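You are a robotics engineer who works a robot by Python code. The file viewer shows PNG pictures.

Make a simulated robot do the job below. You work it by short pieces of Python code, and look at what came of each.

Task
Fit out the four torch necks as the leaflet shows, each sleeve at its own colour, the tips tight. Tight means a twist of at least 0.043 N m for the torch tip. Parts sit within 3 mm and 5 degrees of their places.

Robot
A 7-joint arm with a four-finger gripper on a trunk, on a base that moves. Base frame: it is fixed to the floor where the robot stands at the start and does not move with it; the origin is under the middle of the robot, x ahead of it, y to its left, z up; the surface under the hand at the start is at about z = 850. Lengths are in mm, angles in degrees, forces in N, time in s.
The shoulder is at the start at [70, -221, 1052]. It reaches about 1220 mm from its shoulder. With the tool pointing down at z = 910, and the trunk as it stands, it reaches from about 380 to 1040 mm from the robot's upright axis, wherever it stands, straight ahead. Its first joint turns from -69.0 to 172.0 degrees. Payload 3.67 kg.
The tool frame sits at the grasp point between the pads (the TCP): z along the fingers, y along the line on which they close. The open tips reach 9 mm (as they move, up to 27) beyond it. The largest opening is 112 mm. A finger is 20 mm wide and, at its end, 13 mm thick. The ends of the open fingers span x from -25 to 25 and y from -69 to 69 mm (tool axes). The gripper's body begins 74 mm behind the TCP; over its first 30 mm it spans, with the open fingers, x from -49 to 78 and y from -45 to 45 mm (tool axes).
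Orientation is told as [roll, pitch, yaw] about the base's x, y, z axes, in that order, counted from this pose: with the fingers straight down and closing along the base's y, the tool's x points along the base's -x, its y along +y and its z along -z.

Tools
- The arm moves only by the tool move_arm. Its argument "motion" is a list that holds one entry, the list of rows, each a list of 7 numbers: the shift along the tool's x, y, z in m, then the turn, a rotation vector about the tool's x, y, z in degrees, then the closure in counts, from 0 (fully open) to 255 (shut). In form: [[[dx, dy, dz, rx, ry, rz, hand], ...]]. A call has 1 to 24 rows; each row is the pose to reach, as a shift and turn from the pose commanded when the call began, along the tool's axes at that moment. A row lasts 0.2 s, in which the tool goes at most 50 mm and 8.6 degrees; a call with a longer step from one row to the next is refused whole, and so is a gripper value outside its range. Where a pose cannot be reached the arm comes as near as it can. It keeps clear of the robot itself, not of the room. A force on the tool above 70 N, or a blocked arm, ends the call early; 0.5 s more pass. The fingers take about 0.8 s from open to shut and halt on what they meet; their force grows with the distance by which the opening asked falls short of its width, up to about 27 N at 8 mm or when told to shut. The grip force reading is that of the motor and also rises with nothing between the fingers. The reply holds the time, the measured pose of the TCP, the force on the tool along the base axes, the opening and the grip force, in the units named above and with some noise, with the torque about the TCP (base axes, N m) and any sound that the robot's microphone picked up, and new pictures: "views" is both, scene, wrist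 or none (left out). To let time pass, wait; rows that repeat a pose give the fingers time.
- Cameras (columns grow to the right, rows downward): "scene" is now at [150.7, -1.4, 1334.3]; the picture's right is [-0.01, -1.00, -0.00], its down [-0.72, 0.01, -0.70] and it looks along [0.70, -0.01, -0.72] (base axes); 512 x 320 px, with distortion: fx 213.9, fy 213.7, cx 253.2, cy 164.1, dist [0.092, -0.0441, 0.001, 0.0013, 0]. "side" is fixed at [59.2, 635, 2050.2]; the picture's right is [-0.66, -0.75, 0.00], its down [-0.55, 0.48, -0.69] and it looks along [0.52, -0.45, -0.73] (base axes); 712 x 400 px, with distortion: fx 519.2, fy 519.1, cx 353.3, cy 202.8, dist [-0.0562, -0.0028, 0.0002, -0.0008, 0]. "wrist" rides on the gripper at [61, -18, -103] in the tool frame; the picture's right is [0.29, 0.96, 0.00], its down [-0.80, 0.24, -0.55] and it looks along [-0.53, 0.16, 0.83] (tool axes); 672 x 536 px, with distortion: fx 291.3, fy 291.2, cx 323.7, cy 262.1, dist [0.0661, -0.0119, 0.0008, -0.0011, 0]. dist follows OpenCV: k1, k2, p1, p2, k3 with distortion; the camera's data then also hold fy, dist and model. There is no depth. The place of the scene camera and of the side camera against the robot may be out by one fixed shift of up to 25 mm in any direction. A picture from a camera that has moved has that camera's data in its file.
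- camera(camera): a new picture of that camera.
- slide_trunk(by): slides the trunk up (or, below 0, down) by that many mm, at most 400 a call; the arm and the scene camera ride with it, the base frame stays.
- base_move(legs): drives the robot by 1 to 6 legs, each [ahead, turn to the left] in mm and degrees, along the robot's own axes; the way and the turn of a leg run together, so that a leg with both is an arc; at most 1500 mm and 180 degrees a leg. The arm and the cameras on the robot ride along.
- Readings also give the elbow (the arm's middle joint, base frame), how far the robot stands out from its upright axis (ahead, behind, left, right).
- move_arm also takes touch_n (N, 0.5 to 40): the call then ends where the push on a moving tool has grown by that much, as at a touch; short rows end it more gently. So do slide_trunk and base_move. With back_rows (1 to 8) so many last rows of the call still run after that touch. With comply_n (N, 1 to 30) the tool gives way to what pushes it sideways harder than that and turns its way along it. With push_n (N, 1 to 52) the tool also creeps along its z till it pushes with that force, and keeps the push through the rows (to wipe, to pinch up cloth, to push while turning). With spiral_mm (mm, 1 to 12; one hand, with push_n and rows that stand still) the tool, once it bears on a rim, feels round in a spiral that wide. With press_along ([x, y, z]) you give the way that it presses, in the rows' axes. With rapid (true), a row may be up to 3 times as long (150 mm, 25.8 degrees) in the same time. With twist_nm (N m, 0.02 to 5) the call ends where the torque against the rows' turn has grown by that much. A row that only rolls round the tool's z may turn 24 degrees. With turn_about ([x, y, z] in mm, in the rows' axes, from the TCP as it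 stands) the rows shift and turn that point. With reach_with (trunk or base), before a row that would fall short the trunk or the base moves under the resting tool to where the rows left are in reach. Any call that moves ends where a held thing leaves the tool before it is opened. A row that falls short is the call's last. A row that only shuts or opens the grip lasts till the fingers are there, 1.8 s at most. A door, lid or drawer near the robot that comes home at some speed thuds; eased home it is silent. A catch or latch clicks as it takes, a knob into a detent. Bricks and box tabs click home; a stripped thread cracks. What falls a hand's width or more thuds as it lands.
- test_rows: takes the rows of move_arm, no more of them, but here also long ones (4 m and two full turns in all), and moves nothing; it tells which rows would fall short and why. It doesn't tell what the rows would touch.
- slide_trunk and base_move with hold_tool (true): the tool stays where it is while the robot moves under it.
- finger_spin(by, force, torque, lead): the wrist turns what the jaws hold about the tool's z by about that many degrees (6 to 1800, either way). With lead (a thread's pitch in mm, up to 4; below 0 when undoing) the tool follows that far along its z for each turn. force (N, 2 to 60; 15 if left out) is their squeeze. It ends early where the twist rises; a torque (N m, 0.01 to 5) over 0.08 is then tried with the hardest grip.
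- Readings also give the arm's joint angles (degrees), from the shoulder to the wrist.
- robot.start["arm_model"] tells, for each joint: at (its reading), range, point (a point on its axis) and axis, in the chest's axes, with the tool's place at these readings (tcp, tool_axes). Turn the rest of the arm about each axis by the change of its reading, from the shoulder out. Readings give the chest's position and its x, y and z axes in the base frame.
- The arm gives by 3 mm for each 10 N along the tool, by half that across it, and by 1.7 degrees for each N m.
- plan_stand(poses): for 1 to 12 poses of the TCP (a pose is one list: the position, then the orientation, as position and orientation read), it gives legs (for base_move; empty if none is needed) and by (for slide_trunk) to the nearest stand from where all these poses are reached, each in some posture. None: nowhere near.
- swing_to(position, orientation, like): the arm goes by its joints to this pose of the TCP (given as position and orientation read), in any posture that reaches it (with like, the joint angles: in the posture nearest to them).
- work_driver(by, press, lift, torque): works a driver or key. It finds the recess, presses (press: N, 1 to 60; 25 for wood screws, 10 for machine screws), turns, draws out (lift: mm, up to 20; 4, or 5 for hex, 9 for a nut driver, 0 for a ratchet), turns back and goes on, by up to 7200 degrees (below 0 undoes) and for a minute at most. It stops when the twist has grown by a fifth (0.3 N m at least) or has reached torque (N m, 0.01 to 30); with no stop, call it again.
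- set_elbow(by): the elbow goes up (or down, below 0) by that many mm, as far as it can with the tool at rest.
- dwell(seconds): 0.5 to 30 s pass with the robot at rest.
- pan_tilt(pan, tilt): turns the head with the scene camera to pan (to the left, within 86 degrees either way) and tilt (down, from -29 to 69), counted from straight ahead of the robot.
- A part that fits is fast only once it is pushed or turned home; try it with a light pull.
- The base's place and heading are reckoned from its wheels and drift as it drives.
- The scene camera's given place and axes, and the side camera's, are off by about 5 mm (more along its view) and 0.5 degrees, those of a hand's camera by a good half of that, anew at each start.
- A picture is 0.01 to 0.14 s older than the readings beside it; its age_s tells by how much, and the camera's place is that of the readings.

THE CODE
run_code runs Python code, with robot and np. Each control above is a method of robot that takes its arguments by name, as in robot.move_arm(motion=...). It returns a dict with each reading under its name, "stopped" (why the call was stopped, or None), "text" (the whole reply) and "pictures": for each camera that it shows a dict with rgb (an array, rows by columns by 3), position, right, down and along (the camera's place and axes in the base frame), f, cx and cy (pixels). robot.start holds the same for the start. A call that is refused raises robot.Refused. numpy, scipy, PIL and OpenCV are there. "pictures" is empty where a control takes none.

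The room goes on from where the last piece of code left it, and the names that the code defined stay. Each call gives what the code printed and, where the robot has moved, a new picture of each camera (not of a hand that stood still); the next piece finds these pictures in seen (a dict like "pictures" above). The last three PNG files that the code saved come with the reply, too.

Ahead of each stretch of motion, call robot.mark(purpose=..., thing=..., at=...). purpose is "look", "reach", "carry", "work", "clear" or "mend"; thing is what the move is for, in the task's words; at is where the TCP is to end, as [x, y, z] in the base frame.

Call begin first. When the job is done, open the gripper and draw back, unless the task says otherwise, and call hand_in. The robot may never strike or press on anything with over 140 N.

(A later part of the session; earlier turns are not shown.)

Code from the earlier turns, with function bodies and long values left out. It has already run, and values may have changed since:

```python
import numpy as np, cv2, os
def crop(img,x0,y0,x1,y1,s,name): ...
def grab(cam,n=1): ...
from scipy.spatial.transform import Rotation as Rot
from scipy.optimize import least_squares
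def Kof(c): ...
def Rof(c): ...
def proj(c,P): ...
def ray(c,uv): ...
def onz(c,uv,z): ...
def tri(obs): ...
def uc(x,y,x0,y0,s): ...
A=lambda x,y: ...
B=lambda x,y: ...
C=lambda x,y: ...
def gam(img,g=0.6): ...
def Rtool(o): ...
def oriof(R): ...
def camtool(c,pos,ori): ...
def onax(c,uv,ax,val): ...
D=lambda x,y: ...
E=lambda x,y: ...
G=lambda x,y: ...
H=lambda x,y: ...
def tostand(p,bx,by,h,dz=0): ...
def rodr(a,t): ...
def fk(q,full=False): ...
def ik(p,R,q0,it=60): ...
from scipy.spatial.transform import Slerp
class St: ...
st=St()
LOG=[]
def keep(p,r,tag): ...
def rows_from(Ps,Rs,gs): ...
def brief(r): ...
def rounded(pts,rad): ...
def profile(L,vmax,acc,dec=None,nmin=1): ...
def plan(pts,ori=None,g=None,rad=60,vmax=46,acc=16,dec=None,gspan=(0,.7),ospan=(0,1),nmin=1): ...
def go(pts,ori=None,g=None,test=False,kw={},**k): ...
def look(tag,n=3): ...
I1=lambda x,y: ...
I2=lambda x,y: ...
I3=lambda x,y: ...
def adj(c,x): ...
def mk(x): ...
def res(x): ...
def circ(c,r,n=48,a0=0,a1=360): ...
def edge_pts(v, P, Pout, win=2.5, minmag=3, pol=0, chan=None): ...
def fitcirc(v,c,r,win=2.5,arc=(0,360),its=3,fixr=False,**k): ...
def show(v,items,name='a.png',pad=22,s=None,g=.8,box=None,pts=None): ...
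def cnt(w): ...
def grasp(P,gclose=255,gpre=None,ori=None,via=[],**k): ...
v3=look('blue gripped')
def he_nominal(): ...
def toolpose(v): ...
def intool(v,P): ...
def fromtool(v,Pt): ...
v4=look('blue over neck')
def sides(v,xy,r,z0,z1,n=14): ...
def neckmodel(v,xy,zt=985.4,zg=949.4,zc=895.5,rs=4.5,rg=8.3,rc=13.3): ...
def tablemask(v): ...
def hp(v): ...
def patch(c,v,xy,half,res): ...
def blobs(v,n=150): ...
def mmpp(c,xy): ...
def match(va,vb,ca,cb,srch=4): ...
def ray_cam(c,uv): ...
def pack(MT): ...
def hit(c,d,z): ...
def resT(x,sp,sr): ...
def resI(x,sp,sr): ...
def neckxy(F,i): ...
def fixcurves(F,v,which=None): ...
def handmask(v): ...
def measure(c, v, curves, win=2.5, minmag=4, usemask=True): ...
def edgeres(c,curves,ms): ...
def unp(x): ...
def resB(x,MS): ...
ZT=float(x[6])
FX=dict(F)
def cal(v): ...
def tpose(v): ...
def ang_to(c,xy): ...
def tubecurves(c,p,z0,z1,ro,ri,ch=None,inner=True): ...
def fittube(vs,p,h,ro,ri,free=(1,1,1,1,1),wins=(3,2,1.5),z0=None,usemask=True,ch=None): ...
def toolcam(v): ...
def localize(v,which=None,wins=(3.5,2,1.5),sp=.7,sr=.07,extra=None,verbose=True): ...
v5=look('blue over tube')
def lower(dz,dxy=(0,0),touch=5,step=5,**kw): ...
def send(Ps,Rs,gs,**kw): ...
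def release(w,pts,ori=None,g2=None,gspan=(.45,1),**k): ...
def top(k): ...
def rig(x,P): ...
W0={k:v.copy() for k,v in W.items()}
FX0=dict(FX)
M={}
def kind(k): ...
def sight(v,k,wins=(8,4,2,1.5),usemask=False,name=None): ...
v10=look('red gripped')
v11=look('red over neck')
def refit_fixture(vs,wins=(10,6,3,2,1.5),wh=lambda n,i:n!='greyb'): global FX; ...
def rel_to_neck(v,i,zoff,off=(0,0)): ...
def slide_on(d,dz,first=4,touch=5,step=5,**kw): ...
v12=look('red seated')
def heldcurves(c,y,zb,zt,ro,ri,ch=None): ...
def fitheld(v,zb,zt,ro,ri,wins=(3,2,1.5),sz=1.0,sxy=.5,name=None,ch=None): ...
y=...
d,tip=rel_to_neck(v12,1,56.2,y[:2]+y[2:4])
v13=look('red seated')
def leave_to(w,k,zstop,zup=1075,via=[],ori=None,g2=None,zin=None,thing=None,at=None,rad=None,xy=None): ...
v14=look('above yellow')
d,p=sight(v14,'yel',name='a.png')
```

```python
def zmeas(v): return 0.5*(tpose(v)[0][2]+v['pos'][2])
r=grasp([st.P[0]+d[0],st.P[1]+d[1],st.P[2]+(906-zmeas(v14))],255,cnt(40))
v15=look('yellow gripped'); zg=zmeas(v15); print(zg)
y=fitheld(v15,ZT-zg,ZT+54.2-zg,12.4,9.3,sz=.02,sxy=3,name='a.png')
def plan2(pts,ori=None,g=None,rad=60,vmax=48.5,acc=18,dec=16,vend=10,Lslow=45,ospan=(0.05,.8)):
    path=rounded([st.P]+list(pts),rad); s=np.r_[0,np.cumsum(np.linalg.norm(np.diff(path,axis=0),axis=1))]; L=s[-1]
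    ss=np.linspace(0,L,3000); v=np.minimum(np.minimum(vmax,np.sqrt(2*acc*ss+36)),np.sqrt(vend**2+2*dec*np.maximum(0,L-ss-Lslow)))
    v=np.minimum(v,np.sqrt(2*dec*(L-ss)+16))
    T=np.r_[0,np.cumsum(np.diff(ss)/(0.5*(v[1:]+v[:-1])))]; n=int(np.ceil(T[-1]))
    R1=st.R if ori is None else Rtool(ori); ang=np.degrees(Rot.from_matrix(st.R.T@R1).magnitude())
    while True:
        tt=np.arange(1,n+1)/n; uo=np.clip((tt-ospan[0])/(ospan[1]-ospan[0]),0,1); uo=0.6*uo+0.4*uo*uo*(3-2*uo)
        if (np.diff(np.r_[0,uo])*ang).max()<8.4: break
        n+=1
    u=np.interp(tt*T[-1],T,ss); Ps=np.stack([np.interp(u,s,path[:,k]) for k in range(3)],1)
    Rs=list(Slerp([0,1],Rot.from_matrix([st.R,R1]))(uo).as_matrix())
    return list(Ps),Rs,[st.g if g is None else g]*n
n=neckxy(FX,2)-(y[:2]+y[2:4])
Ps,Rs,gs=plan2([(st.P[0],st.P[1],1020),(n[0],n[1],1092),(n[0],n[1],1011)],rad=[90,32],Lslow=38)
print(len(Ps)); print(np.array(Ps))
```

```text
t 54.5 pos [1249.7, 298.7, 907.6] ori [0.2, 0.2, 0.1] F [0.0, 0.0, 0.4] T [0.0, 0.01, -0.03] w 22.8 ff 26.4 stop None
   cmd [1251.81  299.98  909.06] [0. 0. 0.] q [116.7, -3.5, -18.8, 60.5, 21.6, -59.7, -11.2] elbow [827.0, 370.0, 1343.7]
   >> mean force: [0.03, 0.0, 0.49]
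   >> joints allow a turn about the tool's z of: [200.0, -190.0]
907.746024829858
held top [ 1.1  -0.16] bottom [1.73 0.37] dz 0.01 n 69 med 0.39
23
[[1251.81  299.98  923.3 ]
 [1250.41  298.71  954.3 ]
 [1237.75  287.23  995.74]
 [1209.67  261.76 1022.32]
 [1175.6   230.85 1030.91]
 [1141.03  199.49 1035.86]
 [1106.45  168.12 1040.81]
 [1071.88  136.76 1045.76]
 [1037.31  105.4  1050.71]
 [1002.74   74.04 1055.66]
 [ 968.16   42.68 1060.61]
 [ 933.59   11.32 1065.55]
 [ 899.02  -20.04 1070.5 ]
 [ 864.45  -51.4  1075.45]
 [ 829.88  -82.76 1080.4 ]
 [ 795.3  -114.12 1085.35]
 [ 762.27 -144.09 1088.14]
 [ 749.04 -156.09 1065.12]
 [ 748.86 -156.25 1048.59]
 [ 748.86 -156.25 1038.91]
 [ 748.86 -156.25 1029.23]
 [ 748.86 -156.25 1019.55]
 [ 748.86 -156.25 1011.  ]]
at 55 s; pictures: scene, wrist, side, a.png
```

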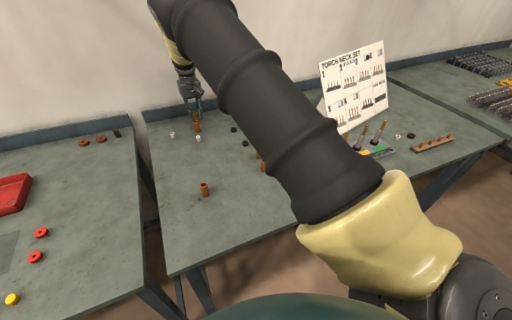

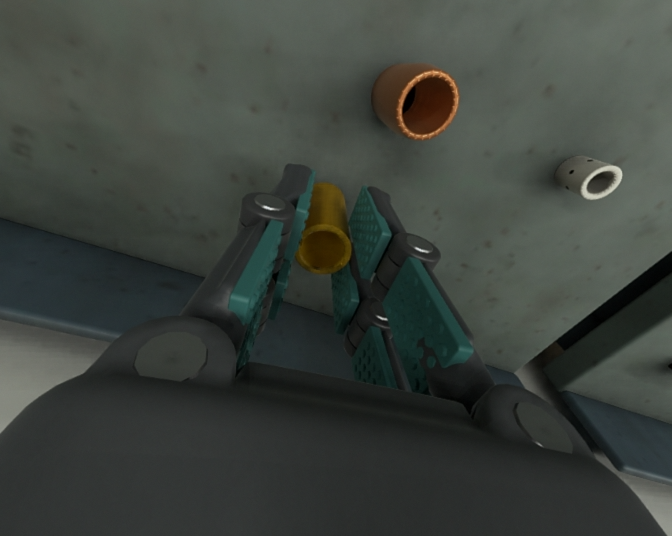

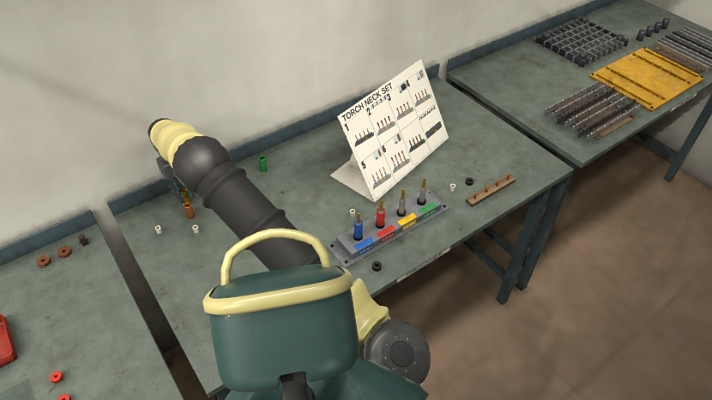

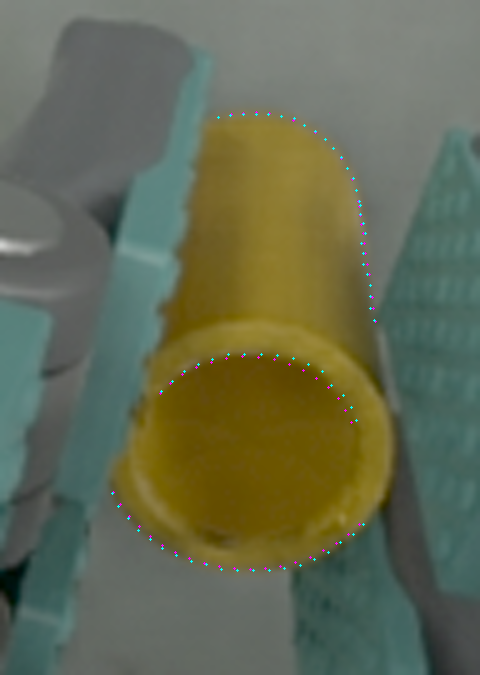

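```python
Ps,Rs,gs=plan2([(st.P[0],st.P[1],1005),(n[0],n[1],1088),(n[0],n[1],1013)],rad=[85,34],Lslow=25,dec=7,vend=11,acc=22)
print(len(Ps)); print(np.array(Ps)[-9:])
assert len(Ps)<=24
robot.mark(purpose='carry',thing='yellow sleeve',at=[n[0],n[1],952])
r=send(Ps,Rs,gs)
v16=look('yellow over tube'); localize(v16)
y=fitheld(v16,ZT-zg,ZT+54.2-zg,12.4,9.3,sz=.02,sxy=3); d,tip=rel_to_neck(v16,2,zg-ZT,y[:2]+y[2:4])
```

```text
22
[[ 838.66  -74.79 1073.18]
 [ 806.13 -104.3  1078.55]
 [ 778.62 -129.26 1083.09]
 [ 756.62 -149.21 1080.03]
 [ 749.05 -156.07 1059.5 ]
 [ 748.86 -156.25 1042.62]
 [ 748.86 -156.25 1031.25]
 [ 748.86 -156.25 1020.38]
 [ 748.86 -156.25 1013.  ]]
t 59.4 pos [748.1, -157.7, 1012.1] ori [0.2, 0.2, 0.1] F [-0.1, 0.3, 0.4] T [0.01, 0.0, 0.03] w 22.8 ff 26.8 stop None
   cmd [ 748.86 -156.25 1013.  ] [0. 0. 0.] q [156.1, 17.6, -54.9, 113.1, 15.3, -40.4, -62.3] elbow [585.9, 136.4, 1576.6]
   >> joints allow a turn about the tool's z of: [280.0, -130.0]
loc n 282 med 0.1 d [ 0.23  0.6   1.84 -0.09 -0.05 -0.04] tool [ 748.69 -156.54 1012.29] [0.2  0.27 0.18] tool-cmd [-0.17 -0.29 -0.71]
held top [ 1.04 -0.11] bottom [1.65 0.45] dz 0.01 n 66 med 0.34
part end at [ 750.07 -155.88  954.83] needs [ 0.51 -0.  ]
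at 59 s; pictures: scene, wrist, side
```

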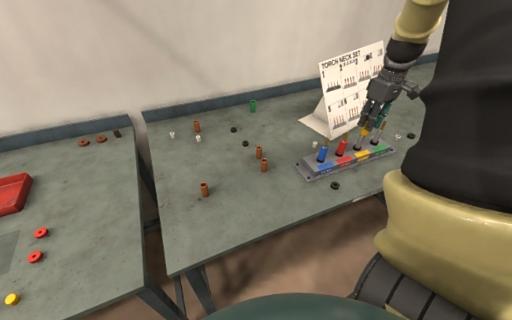

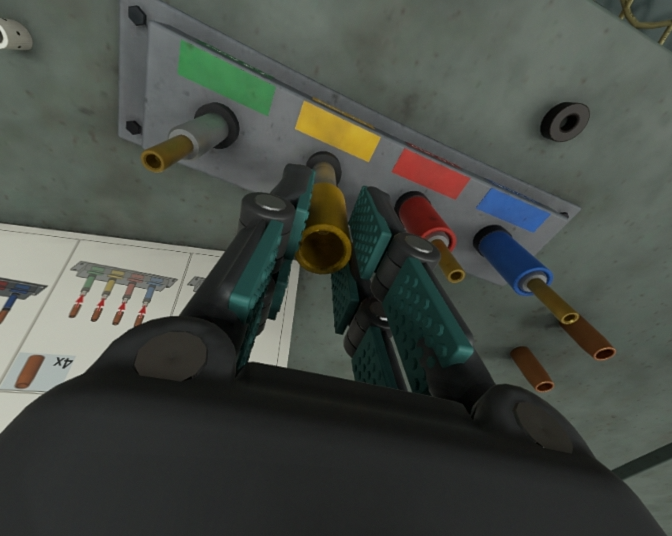

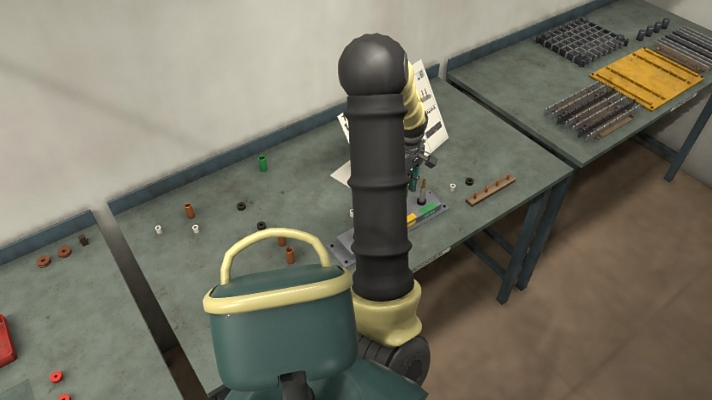

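```python
r=slide_on(d,tip[2]-895+3,first=1.5,touch=6)
v17=look('yellow seated'); localize(v17); d,tip=rel_to_neck(v17,2,zg-ZT,y[:2]+y[2:4])
```

```text
t 62.6 pos [748.9, -155.5, 958.5] ori [0.3, 0.2, 0.1] F [0.7, 3.1, 0.3] T [0.04, 0.02, 0.02] w 22.8 ff 26.2 stop stopped in row 14: the force on the tool changed by as much as was asked; the commanded pose now lies on the row's line, as far along as the tool got
   cmd [ 749.37 -156.25  958.5 ] [0. 0. 0.] q [153.7, 21.6, -52.7, 113.9, 15.5, -34.9, -62.3] elbow [598.4, 106.0, 1555.2]
   >> joints allow a turn about the tool's z of: [280.0, -140.0]
   >> stopped in row 14: the force on the tool changed by as much as was asked; the commanded pose now lies on the row's line, as far along as the tool got
loc n 295 med 0.1 d [-0.21  0.35 -1.11 -0.09 -0.07 -0.08] tool [ 749.02 -156.37  959.11] [0.28 0.29 0.18] tool-cmd [-0.36 -0.12  0.61]
part end at [ 750.37 -155.64  901.65] needs [ 0.22 -0.24]
at 63 s; pictures: scene, wrist, side
```

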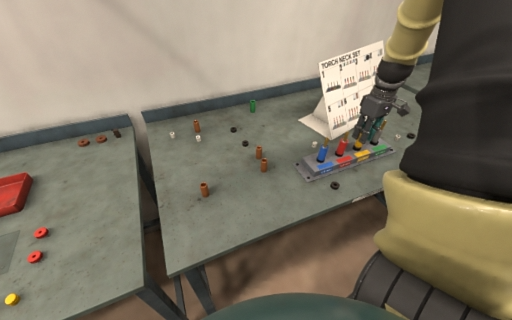

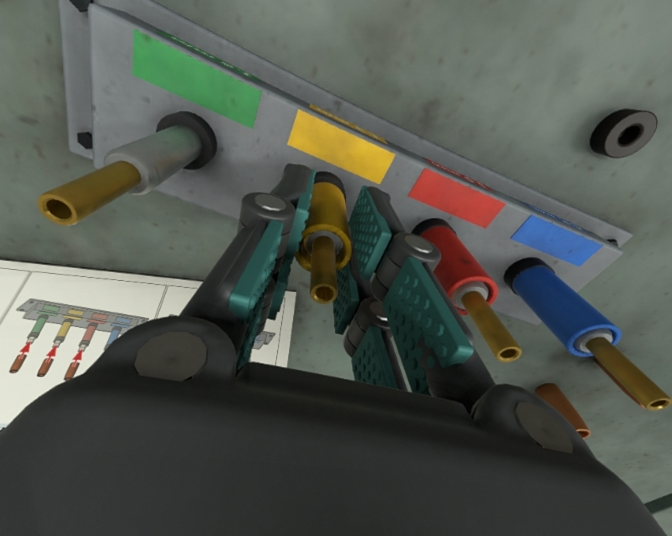

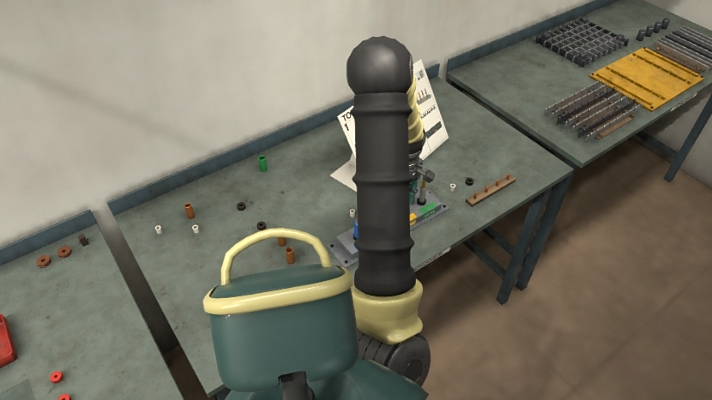

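```python
r=slide_on([0.1,0.6],10,first=0.5,touch=8,step=3)
v18=look('yellow seated'); localize(v18); d,tip=rel_to_neck(v18,2,zg-ZT,y[:2]+y[2:4])
crop(gam(v18['rgb'],.6),270,150,390,330,5,'a.png')
```

```text
t 64.0 pos [747.7, -154.8, 953.0] ori [0.1, 0.1, 0.1] F [1.6, 0.7, 6.1] T [-0.01, 0.04, 0.0] w 22.8 ff 26.7 stop None
   cmd [ 749.47 -155.65  948.5 ] [0. 0. 0.] q [153.4, 22.1, -52.4, 114.0, 15.5, -34.0, -62.3] elbow [602.2, 102.9, 1554.1]
   >> joints allow a turn about the tool's z of: [280.0, -140.0]
loc n 281 med 0.1 d [-0.08  0.66  0.04 -0.13  0.03 -0.02] tool [ 748.87 -156.08  952.45] [0.12 0.22 0.17] tool-cmd [-0.6  -0.43  3.95]
part end at [ 750.3  -155.51  894.99] needs [ 0.28 -0.37]
at 64 s; pictures: scene, wrist, side, a.png
```

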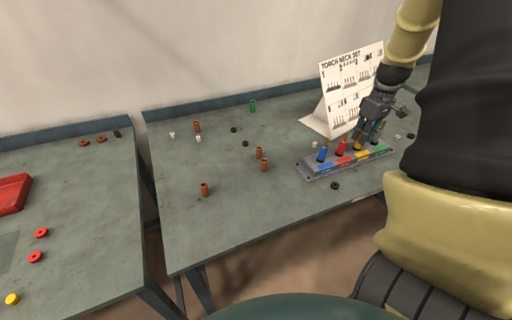

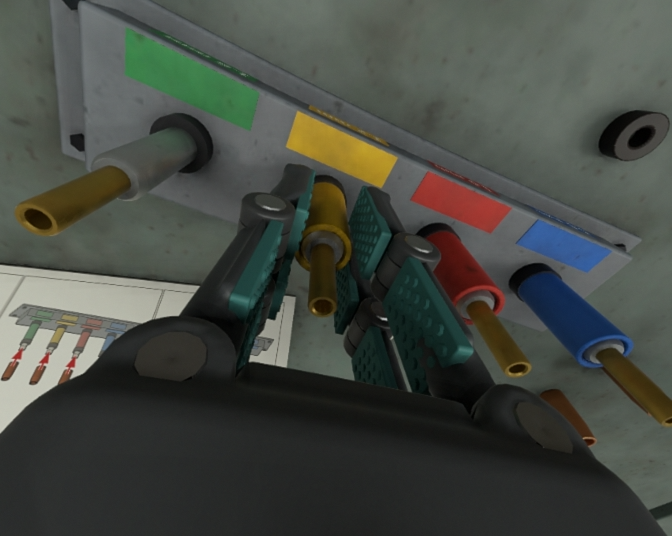

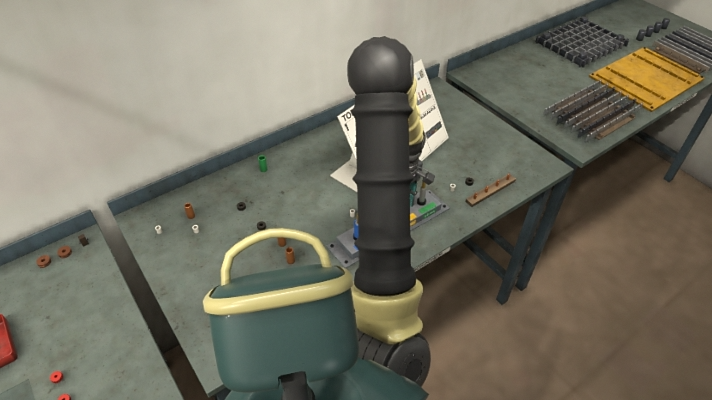

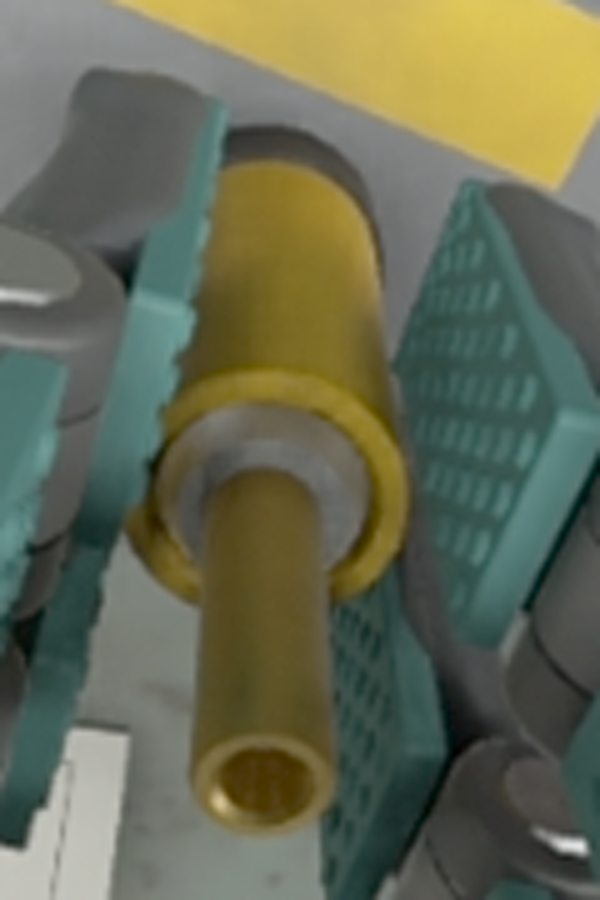

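```python
def release(w,pts,ori=None,g2=None,gspan=(.45,1),relax=0,**k):
    g=cnt(w); st_g=st.g; P0=st.P.copy(); st.g=g; st.P=P0+[0,0,relax]
    Ps,Rs,gs=plan(pts,ori,g2,gspan=gspan,**k); st.g=st_g; st.P=P0
    Ps=[P0.copy()]+Ps; Rs=[st.R]+Rs; gs=[g]+gs
    if relax: Ps=[P0+[0,0,relax]]*2+Ps[1:]; Rs=[st.R]+Rs; gs=[st_g]+gs
    assert len(Ps)<=24,len(Ps)
    return send(Ps,Rs,gs)
def leave_to(w,k,zstop,zup=1075,via=[],ori=None,g2=None,zin=None,rad=None,xy=None,relax=0):
    t=M[k] if xy is None else np.array(xy); zin=zin or zstop+75
    up=st.P+st.R@np.array([0,0,-(zup-st.P[2])])
    pts=[up]+via+[(t[0],t[1],zin),(t[0],t[1],zstop)]
    return release(w,pts,ori,g2,rad=rad or [50]+[120]*len(via)+[70],vmax=48,acc=18,dec=14,relax=relax)
st.R=Rtool([0.16,0.18,0.12])
robot.mark(purpose='reach',thing='green sleeve',at=[*M['grn'],906])
r=leave_to(46,'grn',975,via=[(900,5,1075)],ori=[0,0,0])
v19=look('above green'); d,p=sight(v19,'grn',name='a.png')
```

```text
t 69.3 pos [1215.7, 25.0, 975.8] ori [0.1, 0.2, 0.1] F [-0.5, 0.9, -0.4] T [0.01, 0.0, -0.01] w 44.8 ff 0.0 stop None
   cmd [1216.21   26.38  975.  ] [ 0.  0. -0.] q [119.3, 9.7, -32.5, 58.3, 25.9, -66.0, -30.4] elbow [817.8, 238.9, 1366.4]
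   >> joints allow a turn about the tool's z of: [220.0, -170.0]
grn at [1216.87   26.56] moved [0.66 0.18] n 68 med 0.2 tool [1214.66   24.6   974.29] rel [2.21 1.95]
at 69 s; pictures: scene, wrist, side, a.png
```

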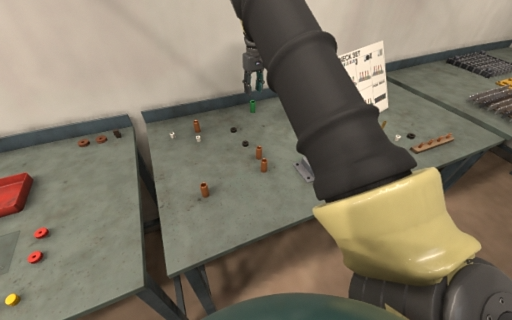

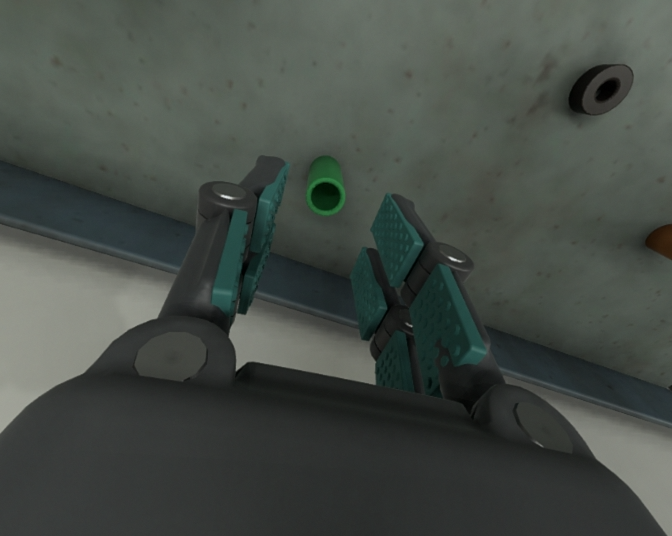

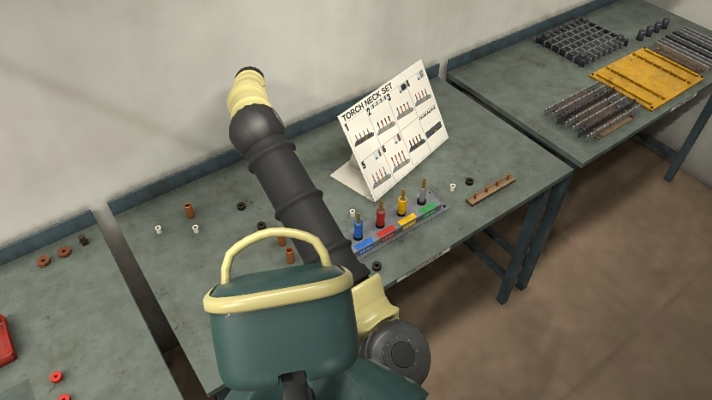

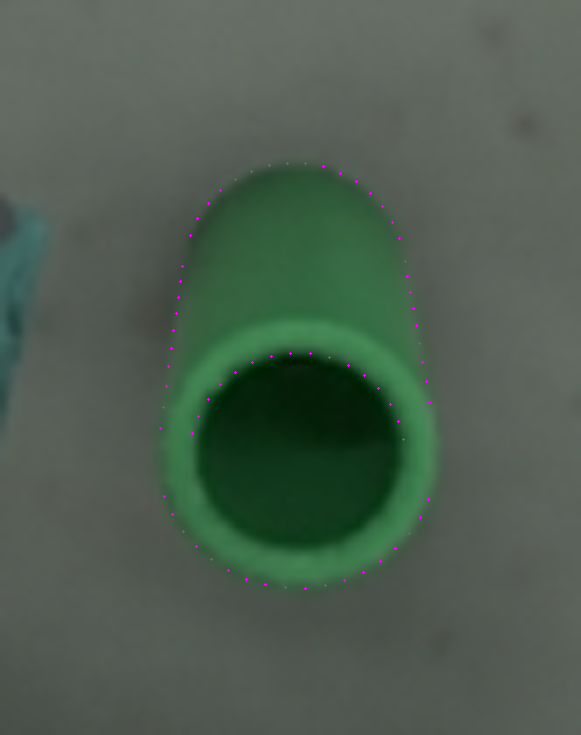

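```python
r=grasp([st.P[0]+d[0]+.5,st.P[1]+d[1],st.P[2]+(906-zmeas(v19))],255,cnt(40))
v20=look('green gripped'); zg=zmeas(v20); print(zg)
y=fitheld(v20,ZT-zg,ZT+54.2-zg,12.4,9.3,sz=.02,sxy=3,name='a.png')
n=neckxy(FX,3)-(y[:2]+y[2:4])
Ps,Rs,gs=plan2([(st.P[0],st.P[1],1005),(850,-5,1080),(n[0],n[1],1088),(n[0],n[1],1013)],rad=[85,130,34],Lslow=25,dec=7,vend=11,acc=22)
print(len(Ps)); print(np.array(Ps)); print(robot.test_rows(motion=[rows_from(Ps,Rs,gs)])['text'])
```

```text
t 71.0 pos [1217.6, 27.1, 907.2] ori [-0.1, -0.2, 0.1] F [-0.3, 0.8, 0.5] T [0.0, -0.04, -0.01] w 22.9 ff 27.1 stop None
   cmd [1218.92   28.33  905.96] [ 0.  0. -0.] q [115.2, 10.0, -31.5, 58.6, 27.7, -61.6, -31.1] elbow [834.2, 241.0, 1329.7]
   >> mean force: [0.08, -0.1, -0.08]
   >> joints allow a turn about the tool's z of: [220.0, -170.0]
908.1244242267364
held top [ 0.41 -0.1 ] bottom [ 0.56 -0.32] dz 0.0 n 67 med 0.23
21
[[1218.87   28.33  922.11]
 [1213.66   27.86  958.45]
 [1188.86   25.61  997.63]
 [1147.59   21.89 1018.99]
 [1101.8    17.75 1028.81]
 [1055.9    13.6  1038.14]
 [1009.99    9.45 1047.47]
 [ 964.12    5.02 1056.78]
 [ 919.17   -5.37 1065.52]
 [ 877.21  -24.97 1073.05]
 [ 840.88  -54.09 1078.79]
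 [ 811.95  -90.84 1082.51]
 [ 790.18 -132.29 1084.43]
 [ 772.15 -170.67 1085.76]
 [ 756.91 -203.11 1086.89]
 [ 745.35 -227.71 1078.72]
 [ 741.99 -234.84 1057.96]
 [ 741.94 -234.96 1041.85]
 [ 741.94 -234.96 1030.83]
 [ 741.94 -234.96 1020.17]
 [ 741.94 -234.96 1013.  ]]
every row is in reach
at 71 s; pictures: scene, wrist, side, a.png
```

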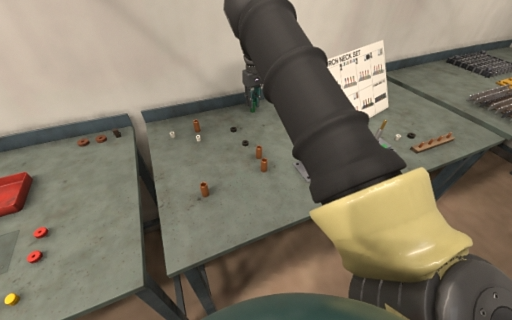

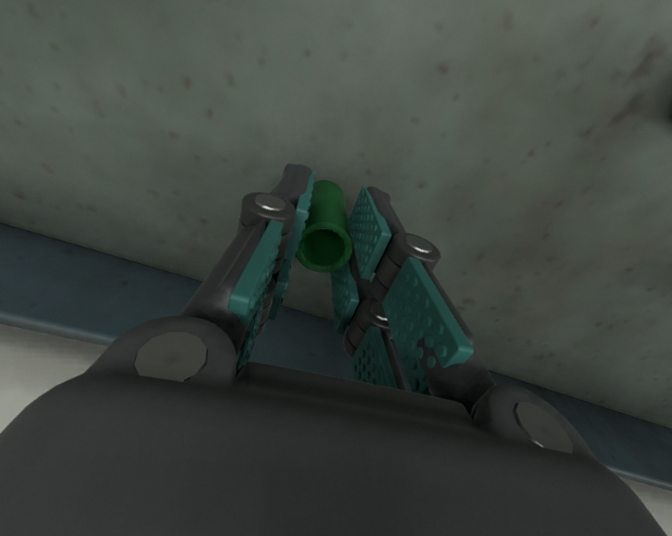

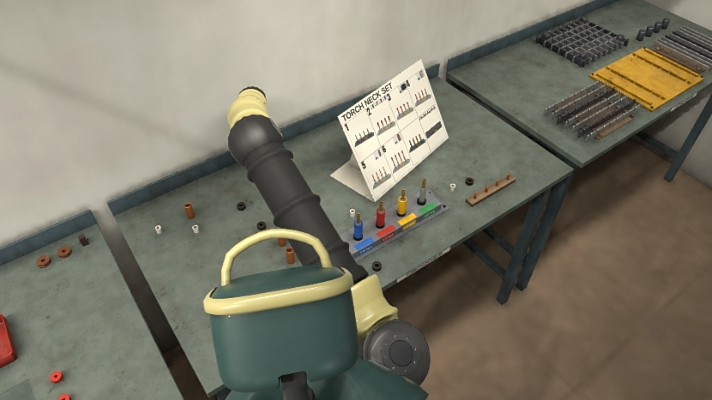

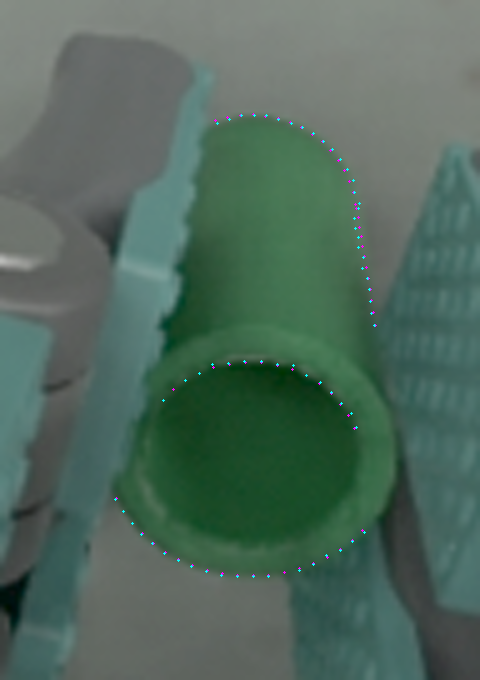

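```python
robot.mark(purpose='carry',thing='green sleeve',at=[n[0],n[1],952])
r=send(Ps,Rs,gs)
v21=look('green over tube'); localize(v21)
y=fitheld(v21,ZT-zg,ZT+54.2-zg,12.4,9.3,sz=.02,sxy=3); d,tip=rel_to_neck(v21,3,zg-ZT,y[:2]+y[2:4])
```

```text
t 75.7 pos [738.6, -235.0, 1015.7] ori [-0.1, -0.2, 0.1] F [-1.0, 0.4, -0.8] T [0.01, -0.01, -0.04] w 22.9 ff 26.5 stop None
   cmd [ 741.94 -234.96 1013.  ] [ 0.  0. -0.] q [157.0, 23.9, -58.2, 105.2, 11.6, -43.4, -63.6] elbow [570.2, 81.1, 1560.2]
   >> joints allow a turn about the tool's z of: [280.0, -130.0]
loc n 268 med 0.1 d [ 1.27 -0.68  1.71 -0.04  0.01  0.05] tool [ 739.72 -234.32 1014.63] [-0.03 -0.12  0.16] tool-cmd [-2.21  0.64  1.63]
held top [0.42 0.05] bottom [ 0.72 -0.44] dz 0.0 n 63 med 0.2
part end at [ 740.56 -234.8   956.79] needs [ 1.93 -0.48]
at 76 s; pictures: scene, wrist, side
```

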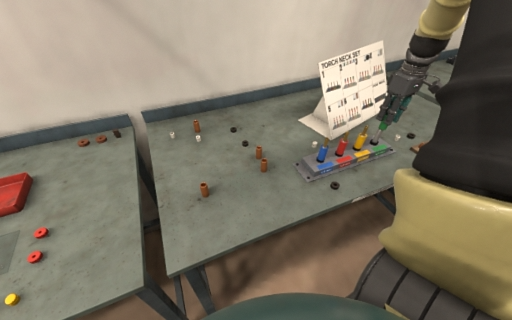

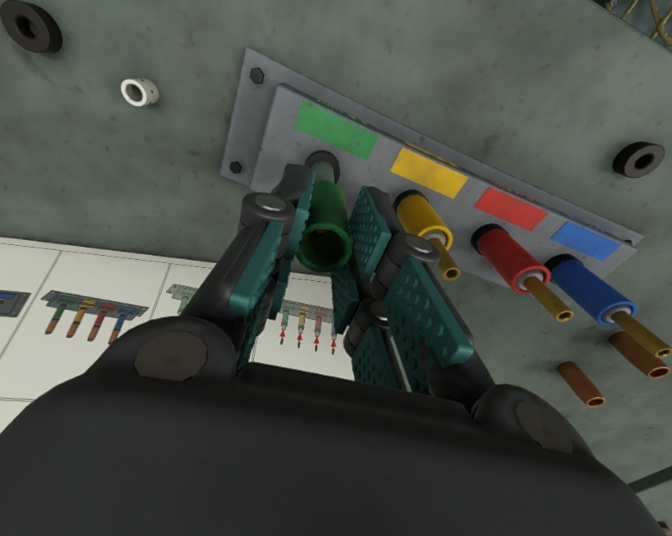

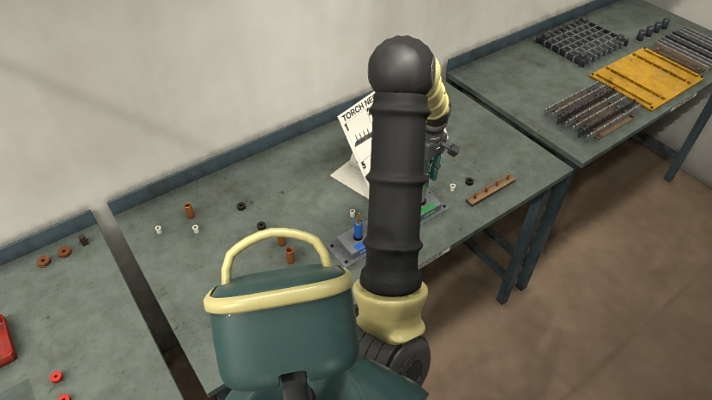

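```python
d,tip=rel_to_neck(v21,3,zg-ZT,[0.65,0.05])
r=slide_on(d,tip[2]-895+3,first=2,touch=7)
v22=look('green seated'); localize(v22); d,tip=rel_to_neck(v22,3,zg-ZT,[0.65,0.05])
```

```text
part end at [ 740.49 -234.31  956.79] needs [ 2.   -0.98]
t 79.3 pos [740.9, -236.4, 954.0] ori [0.0, -0.2, 0.1] F [0.3, 2.0, 0.1] T [0.05, 0.03, -0.01] w 22.9 ff 26.8 stop stopped in row 14: the force on the tool changed by as much as was asked; the commanded pose now lies on the row's line, as far along as the tool got
   cmd [ 743.94 -235.94  954.  ] [ 0.  0. -0.] q [153.6, 27.9, -56.0, 105.7, 12.8, -37.8, -64.5] elbow [591.1, 52.2, 1527.6]
   >> joints allow a turn about the tool's z of: [280.0, -130.0]
   >> stopped in row 14: the force on the tool changed by as much as was asked; the commanded pose now lies on the row's line, as far along as the tool got
loc n 227 med 0.1 d [ 0.39  0.12 -0.35 -0.12  0.02  0.01] tool [ 741.76 -235.92  952.97] [-0.   -0.09  0.18] tool-cmd [-2.18  0.02 -1.03]
part end at [ 742.5  -235.87  895.14] needs [-0.01  0.59]
at 79 s; pictures: scene, wrist, side
```

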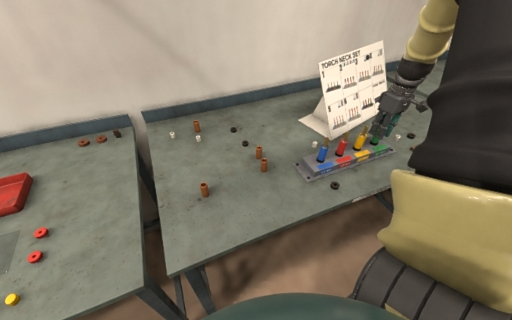

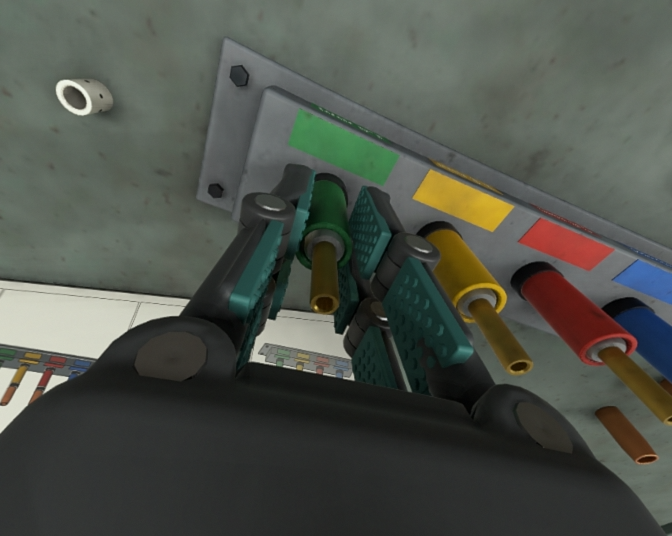

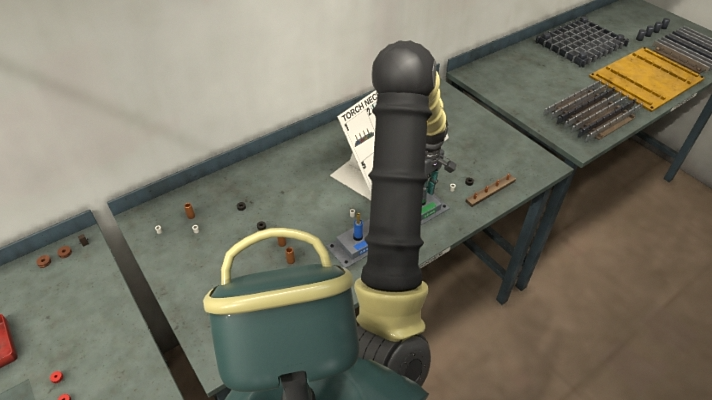

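```python
refit_fixture([v11,v12,v13,v16,v17,v18,v21,v22],wins=(1.5,))
XR2=np.array([0,0,FX['phi']-FX0['phi']]); XR2[:2]=np.array([FX['fx'],FX['fy']])-rig(XR2,[FX0['fx'],FX0['fy']]); print(XR2)
for k,o in (('k3',[676,15.25]),('k4',[724.25,-447.4]),('w4',[740.1,-380.5]),('w3',W0['w3'][:2]-[.7,.5])): M[k]=rig(XR2,o)
for k in('t1','t2','t3','t4'): M[k]=rig(XR2,W0[k][:2]-[1.2,.8])
sight(v21,'k4',wins=(4,2,1.5)); sight(v21,'w4',wins=(4,2,1.5)); sight(v22,'w4',wins=(4,2,1.5)); sight(v12,'k3',wins=(4,2,1.5))
c=toolcam(v10)|{'rgb':v10['rgb']}
L=[]
for sy in(-1,1):
    for xx in(-25,-5,5,25):
        L.append(np.array([[xx,sy*11.5,z] for z in (-27,-25,-23,-21,17,19)]))
show(c,L,'a.png',box=(270,150,420,350),s=6,g=.5)
```

```text
shift [-0.15 -0.21  0.01] n 2137 med 0.09996800745026149 [[-1.24 -0.29 -0.84 -0.06 -0.01 -0.01]
 [-0.05 -0.25  1.18 -0.03  0.02  0.03]
 [ 0.42  0.17 -0.33 -0.03  0.02  0.01]
 [ 0.07  0.44  1.73 -0.1  -0.05 -0.03]
 [-0.39  0.18 -1.22 -0.09 -0.07 -0.08]
 [-0.25  0.5  -0.07 -0.13  0.02 -0.02]
 [ 1.11 -0.82  1.62 -0.05  0.    0.06]
 [ 0.22 -0.05 -0.45 -0.12  0.02  0.01]]
[-6.07  3.44  0.26]
k4 at [ 720.86 -444.76] moved [ 0.17 -0.  ] n 33 med 0.14 tool [ 739.6  -234.53 1014.62] rel [ -18.74 -210.23]
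w4 at [ 736.48 -377.83] moved [ 0.24 -0.05] n 66 med 0.26 tool [ 739.6  -234.53 1014.62] rel [  -3.12 -143.31]
w4 at [ 736.64 -377.96] moved [ 0.16 -0.13] n 66 med 0.29 tool [ 741.62 -236.13  952.96] rel [  -4.98 -141.83]
k3 at [670.24  17.76] moved [-0.08  0.09] n 50 med 0.2 tool [ 759.41  -76.15 1004.84] rel [-89.17  93.91]
at 79 s; pictures: a.png
```

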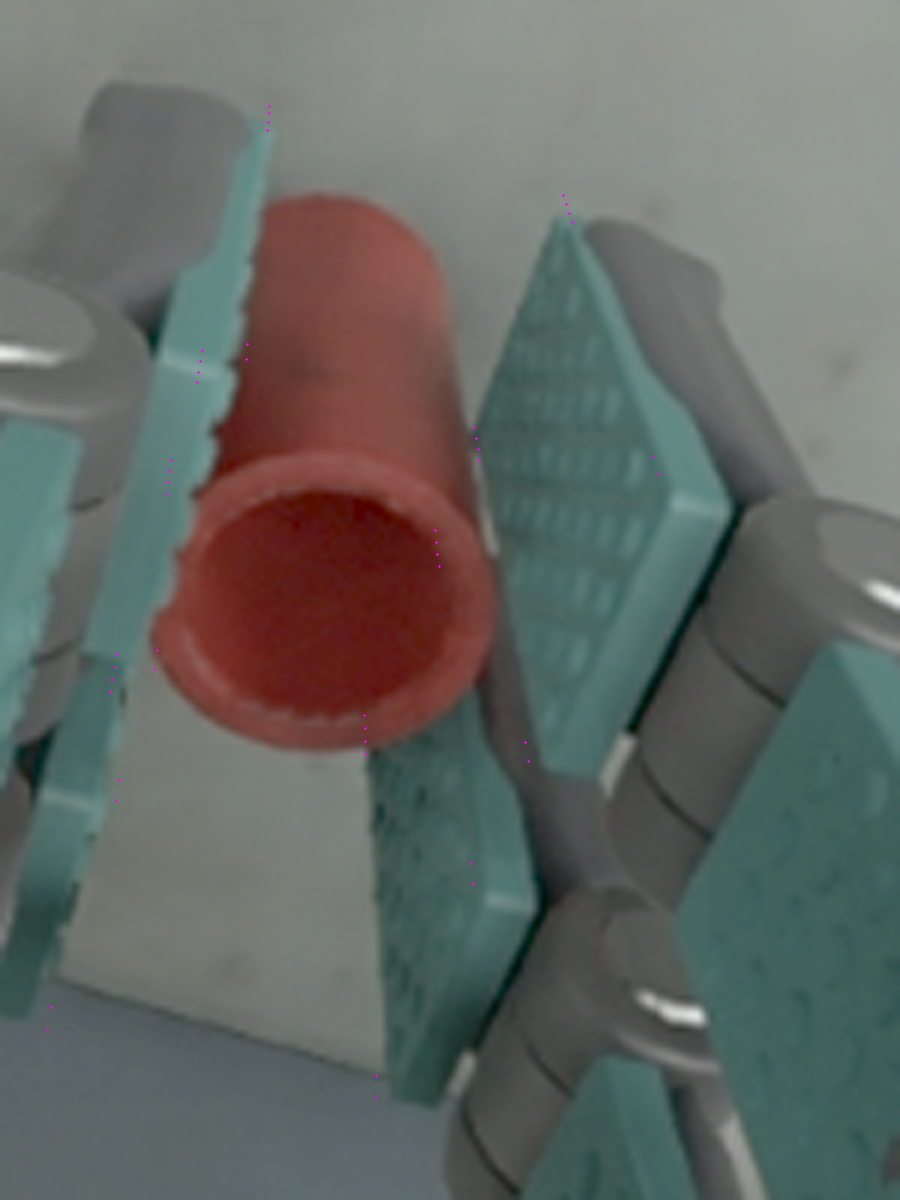

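```python
st.R=Rtool([-0.03,-0.1,0.1])
robot.mark(purpose='reach',thing='black insulator ring',at=[*M['k4'],879.5])
r=leave_to(46,'k4',935,zup=1060,zin=1030,ori=[0,0,0],rad=[45,90])
v23=look('above k4'); d,p=sight(v23,'k4',name='a.png')
```

```text
t 82.4 pos [715.9, -451.8, 930.9] ori [0.0, 0.0, -0.5] F [-0.2, 0.1, 0.3] T [-0.03, -0.04, 0.02] w 45.6 ff 0.1 stop None
   cmd [ 720.86 -444.76  935.  ] [0. 0. 0.] q [153.2, 41.0, -62.3, 83.3, 8.8, -48.0, -68.5] elbow [568.5, -46.1, 1465.3]
   >> joints allow a turn about the tool's z of: [270.0, -120.0]
k4 at [ 722.5 -445.6] moved [ 1.64 -0.84] n 50 med 0.2 tool [ 716.28 -452.3   930.76] rel [6.22 6.7 ]
at 82 s; pictures: scene, wrist, side, a.png
```

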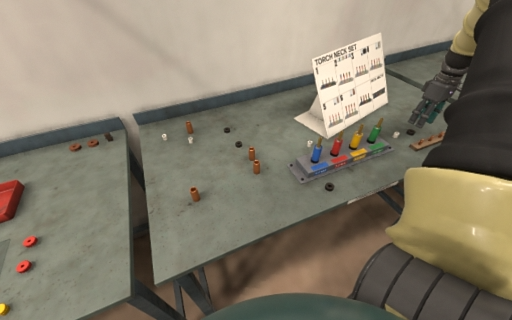

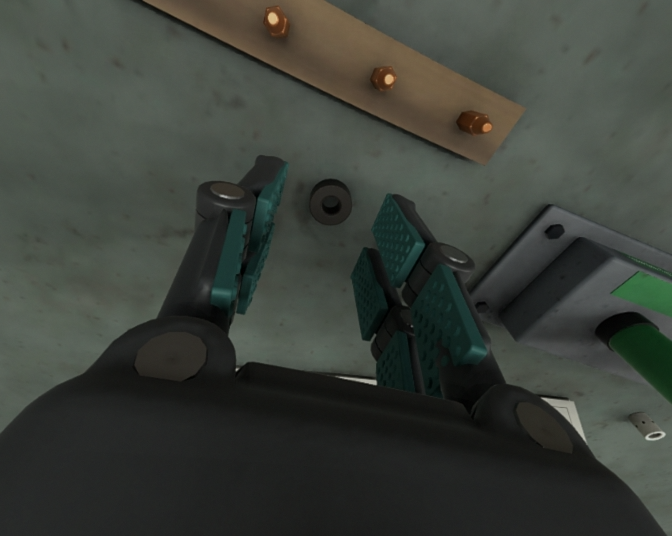

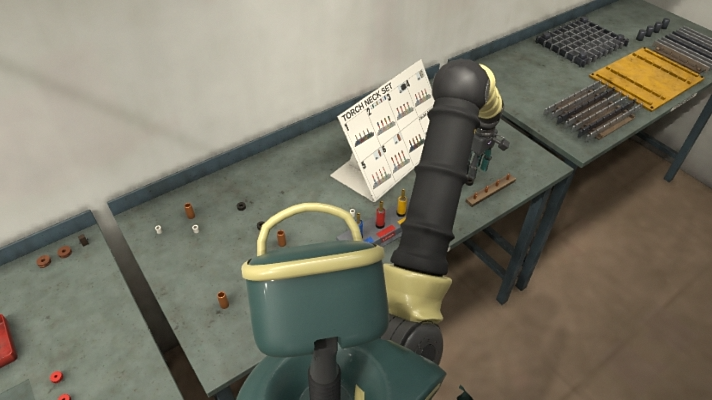

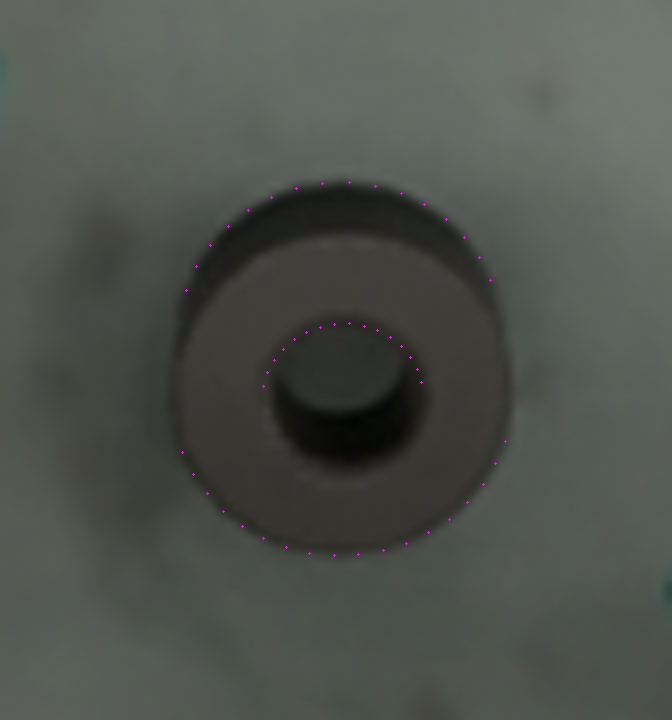

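```python
for P_,o_,r_ in LOG[-6:]:
    print(r_['t'],r_['robot x, y, heading'],r_['chest position'],r_['chest axes'],r_['trunk travel left (down, up)'],r_['head pan, tilt'])
print(LOG[-1][2]['text'])
print(localize(v23,sp=2,sr=.15,wins=(6,3,1.5)))
crop(gam(v23['rgb'],.8),240,0,530,170,4,'a.png')
```

```text
64.0 [256.0, 510.2, 6.1] [256.6, 513.0, 1141.4] [[0.9947, 0.1025, 0.0], [-0.1025, 0.9947, 0.0001], [0.0, -0.0001, 1.0]] [-590.0, 250.0] [-34.9, 45.0]
69.3 [256.0, 510.2, 6.1] [258.2, 511.3, 1142.8] [[0.9947, 0.1025, -0.0004], [-0.1025, 0.9947, 0.0007], [0.0004, -0.0006, 1.0]] [-590.0, 250.0] [-34.9, 45.0]
71.0 [256.0, 510.2, 6.1] [257.5, 511.0, 1140.0] [[0.9947, 0.1025, -0.0003], [-0.1025, 0.9947, 0.0006], [0.0004, -0.0006, 1.0]] [-590.0, 250.0] [-34.9, 45.0]
75.7 [256.0, 510.2, 6.1] [258.1, 512.1, 1140.8] [[0.9947, 0.1024, -0.0001], [-0.1024, 0.9947, 0.0006], [0.0001, -0.0006, 1.0]] [-590.0, 250.0] [-34.9, 45.0]
79.3 [256.0, 510.2, 6.1] [258.2, 512.1, 1140.9] [[0.9947, 0.1025, -0.0002], [-0.1025, 0.9947, 0.0006], [0.0002, -0.0006, 1.0]] [-590.0, 250.0] [-34.9, 45.0]
82.4 [256.0, 510.1, 6.1] [261.5, 470.4, 1145.7] [[0.9948, 0.1023, -0.0003], [-0.1022, 0.9941, 0.0371], [0.0041, -0.0368, 0.9993]] [-590.0, 250.0] [-34.9, 45.0]
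t: 82.4
position: [715.9, -451.8, 930.9]
orientation: [0.0, 0.0, -0.5]
force: [-0.2, 0.1, 0.3]
ft_torque: [-0.03, -0.04, 0.02]
grip_width: 45.6
finger_force: 0.1
joint angles: [153.2, 41.0, -62.3, 83.3, 8.8, -48.0, -68.5]
elbow: [568.5, -46.1, 1465.3]
joints allow a turn about the tool's z of: [270.0, -120.0]
trunk travel left (down, up): [-590.0, 250.0]
robot x, y, heading: [256.0, 510.1, 6.1]
stands out: [414.0, 280.0, 301.0, 1070.0]
chest position: [261.5, 470.4, 1145.7]
chest axes: [[0.9948, 0.1023, -0.0003], [-0.1022, 0.9941, 0.0371], [0.0041, -0.0368, 0.9993]]
head pan, tilt: [-34.9, 45.0]
loc n 36 med 0.08 d [ 1.11 -1.1   0.41 -0.03  0.   -0.01] tool [ 715.25 -451.44  929.78] [ 0.22  0.15 -0.43] tool-cmd [-5.61 -6.68 -5.22]
(array([ 715.25, -451.44,  929.78]), array([[-1.  ,  0.01, -0.  ],
       [ 0.01,  1.  ,  0.  ],
       [ 0.  ,  0.  , -1.  ]]))
at 82 s; pictures: a.png
```

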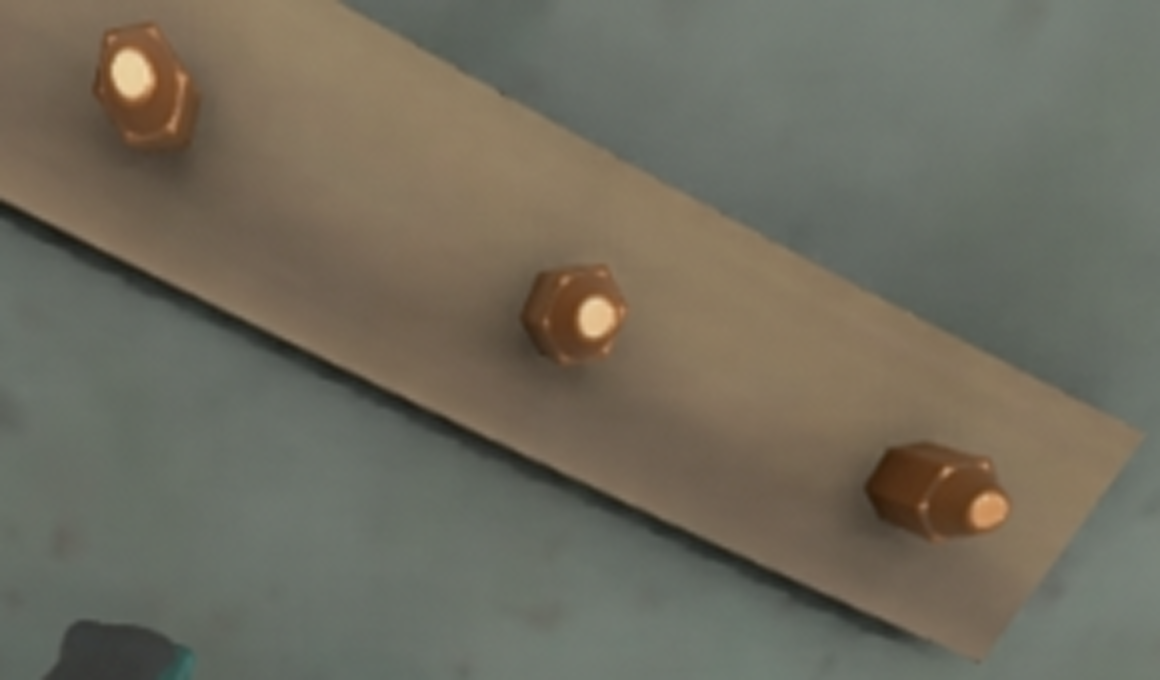

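```python
d=np.array([6.2,6.7]); dz=zmeas(v23)-880.5
r=slide_on(d,dz,first=14,touch=5)
print(r['chest position'],r['chest axes'])
v24=look('at k4'); d,p=sight(v24,'k4',name='a.png'); localize(v24,sp=2,sr=.15,wins=(6,3,1.5))
```

```text
t 86.0 pos [724.5, -437.5, 884.7] ori [0.0, 0.2, -0.3] F [-0.4, -0.1, -0.4] T [0.02, 0.06, 0.05] w 45.6 ff 0.0 stop None
   cmd [ 727.06 -438.06  885.16] [0. 0. 0.] q [149.3, 45.1, -58.4, 81.5, 8.5, -45.4, -67.7] elbow [581.5, -68.4, 1428.3]
   >> joints allow a turn about the tool's z of: [270.0, -120.0]
[259.8, 488.0, 1143.9] [[0.9947, 0.1025, -0.0001], [-0.1025, 0.9945, 0.0209], [0.0023, -0.0208, 0.9998]]
k4 at [ 721.01 -445.11] moved [-1.49  0.49] n 41 med 0.27 tool [ 724.25 -437.31  884.55] rel [-3.25 -7.8 ]
loc n 6 med 0.04 d [ 0.12  0.47 -0.27  0.01 -0.01 -0.01] tool [ 724.46 -437.1   885.05] [ 0.04  0.15 -0.27] tool-cmd [-2.6   0.96 -0.11]
at 86 s; pictures: scene, wrist, side, a.png
```

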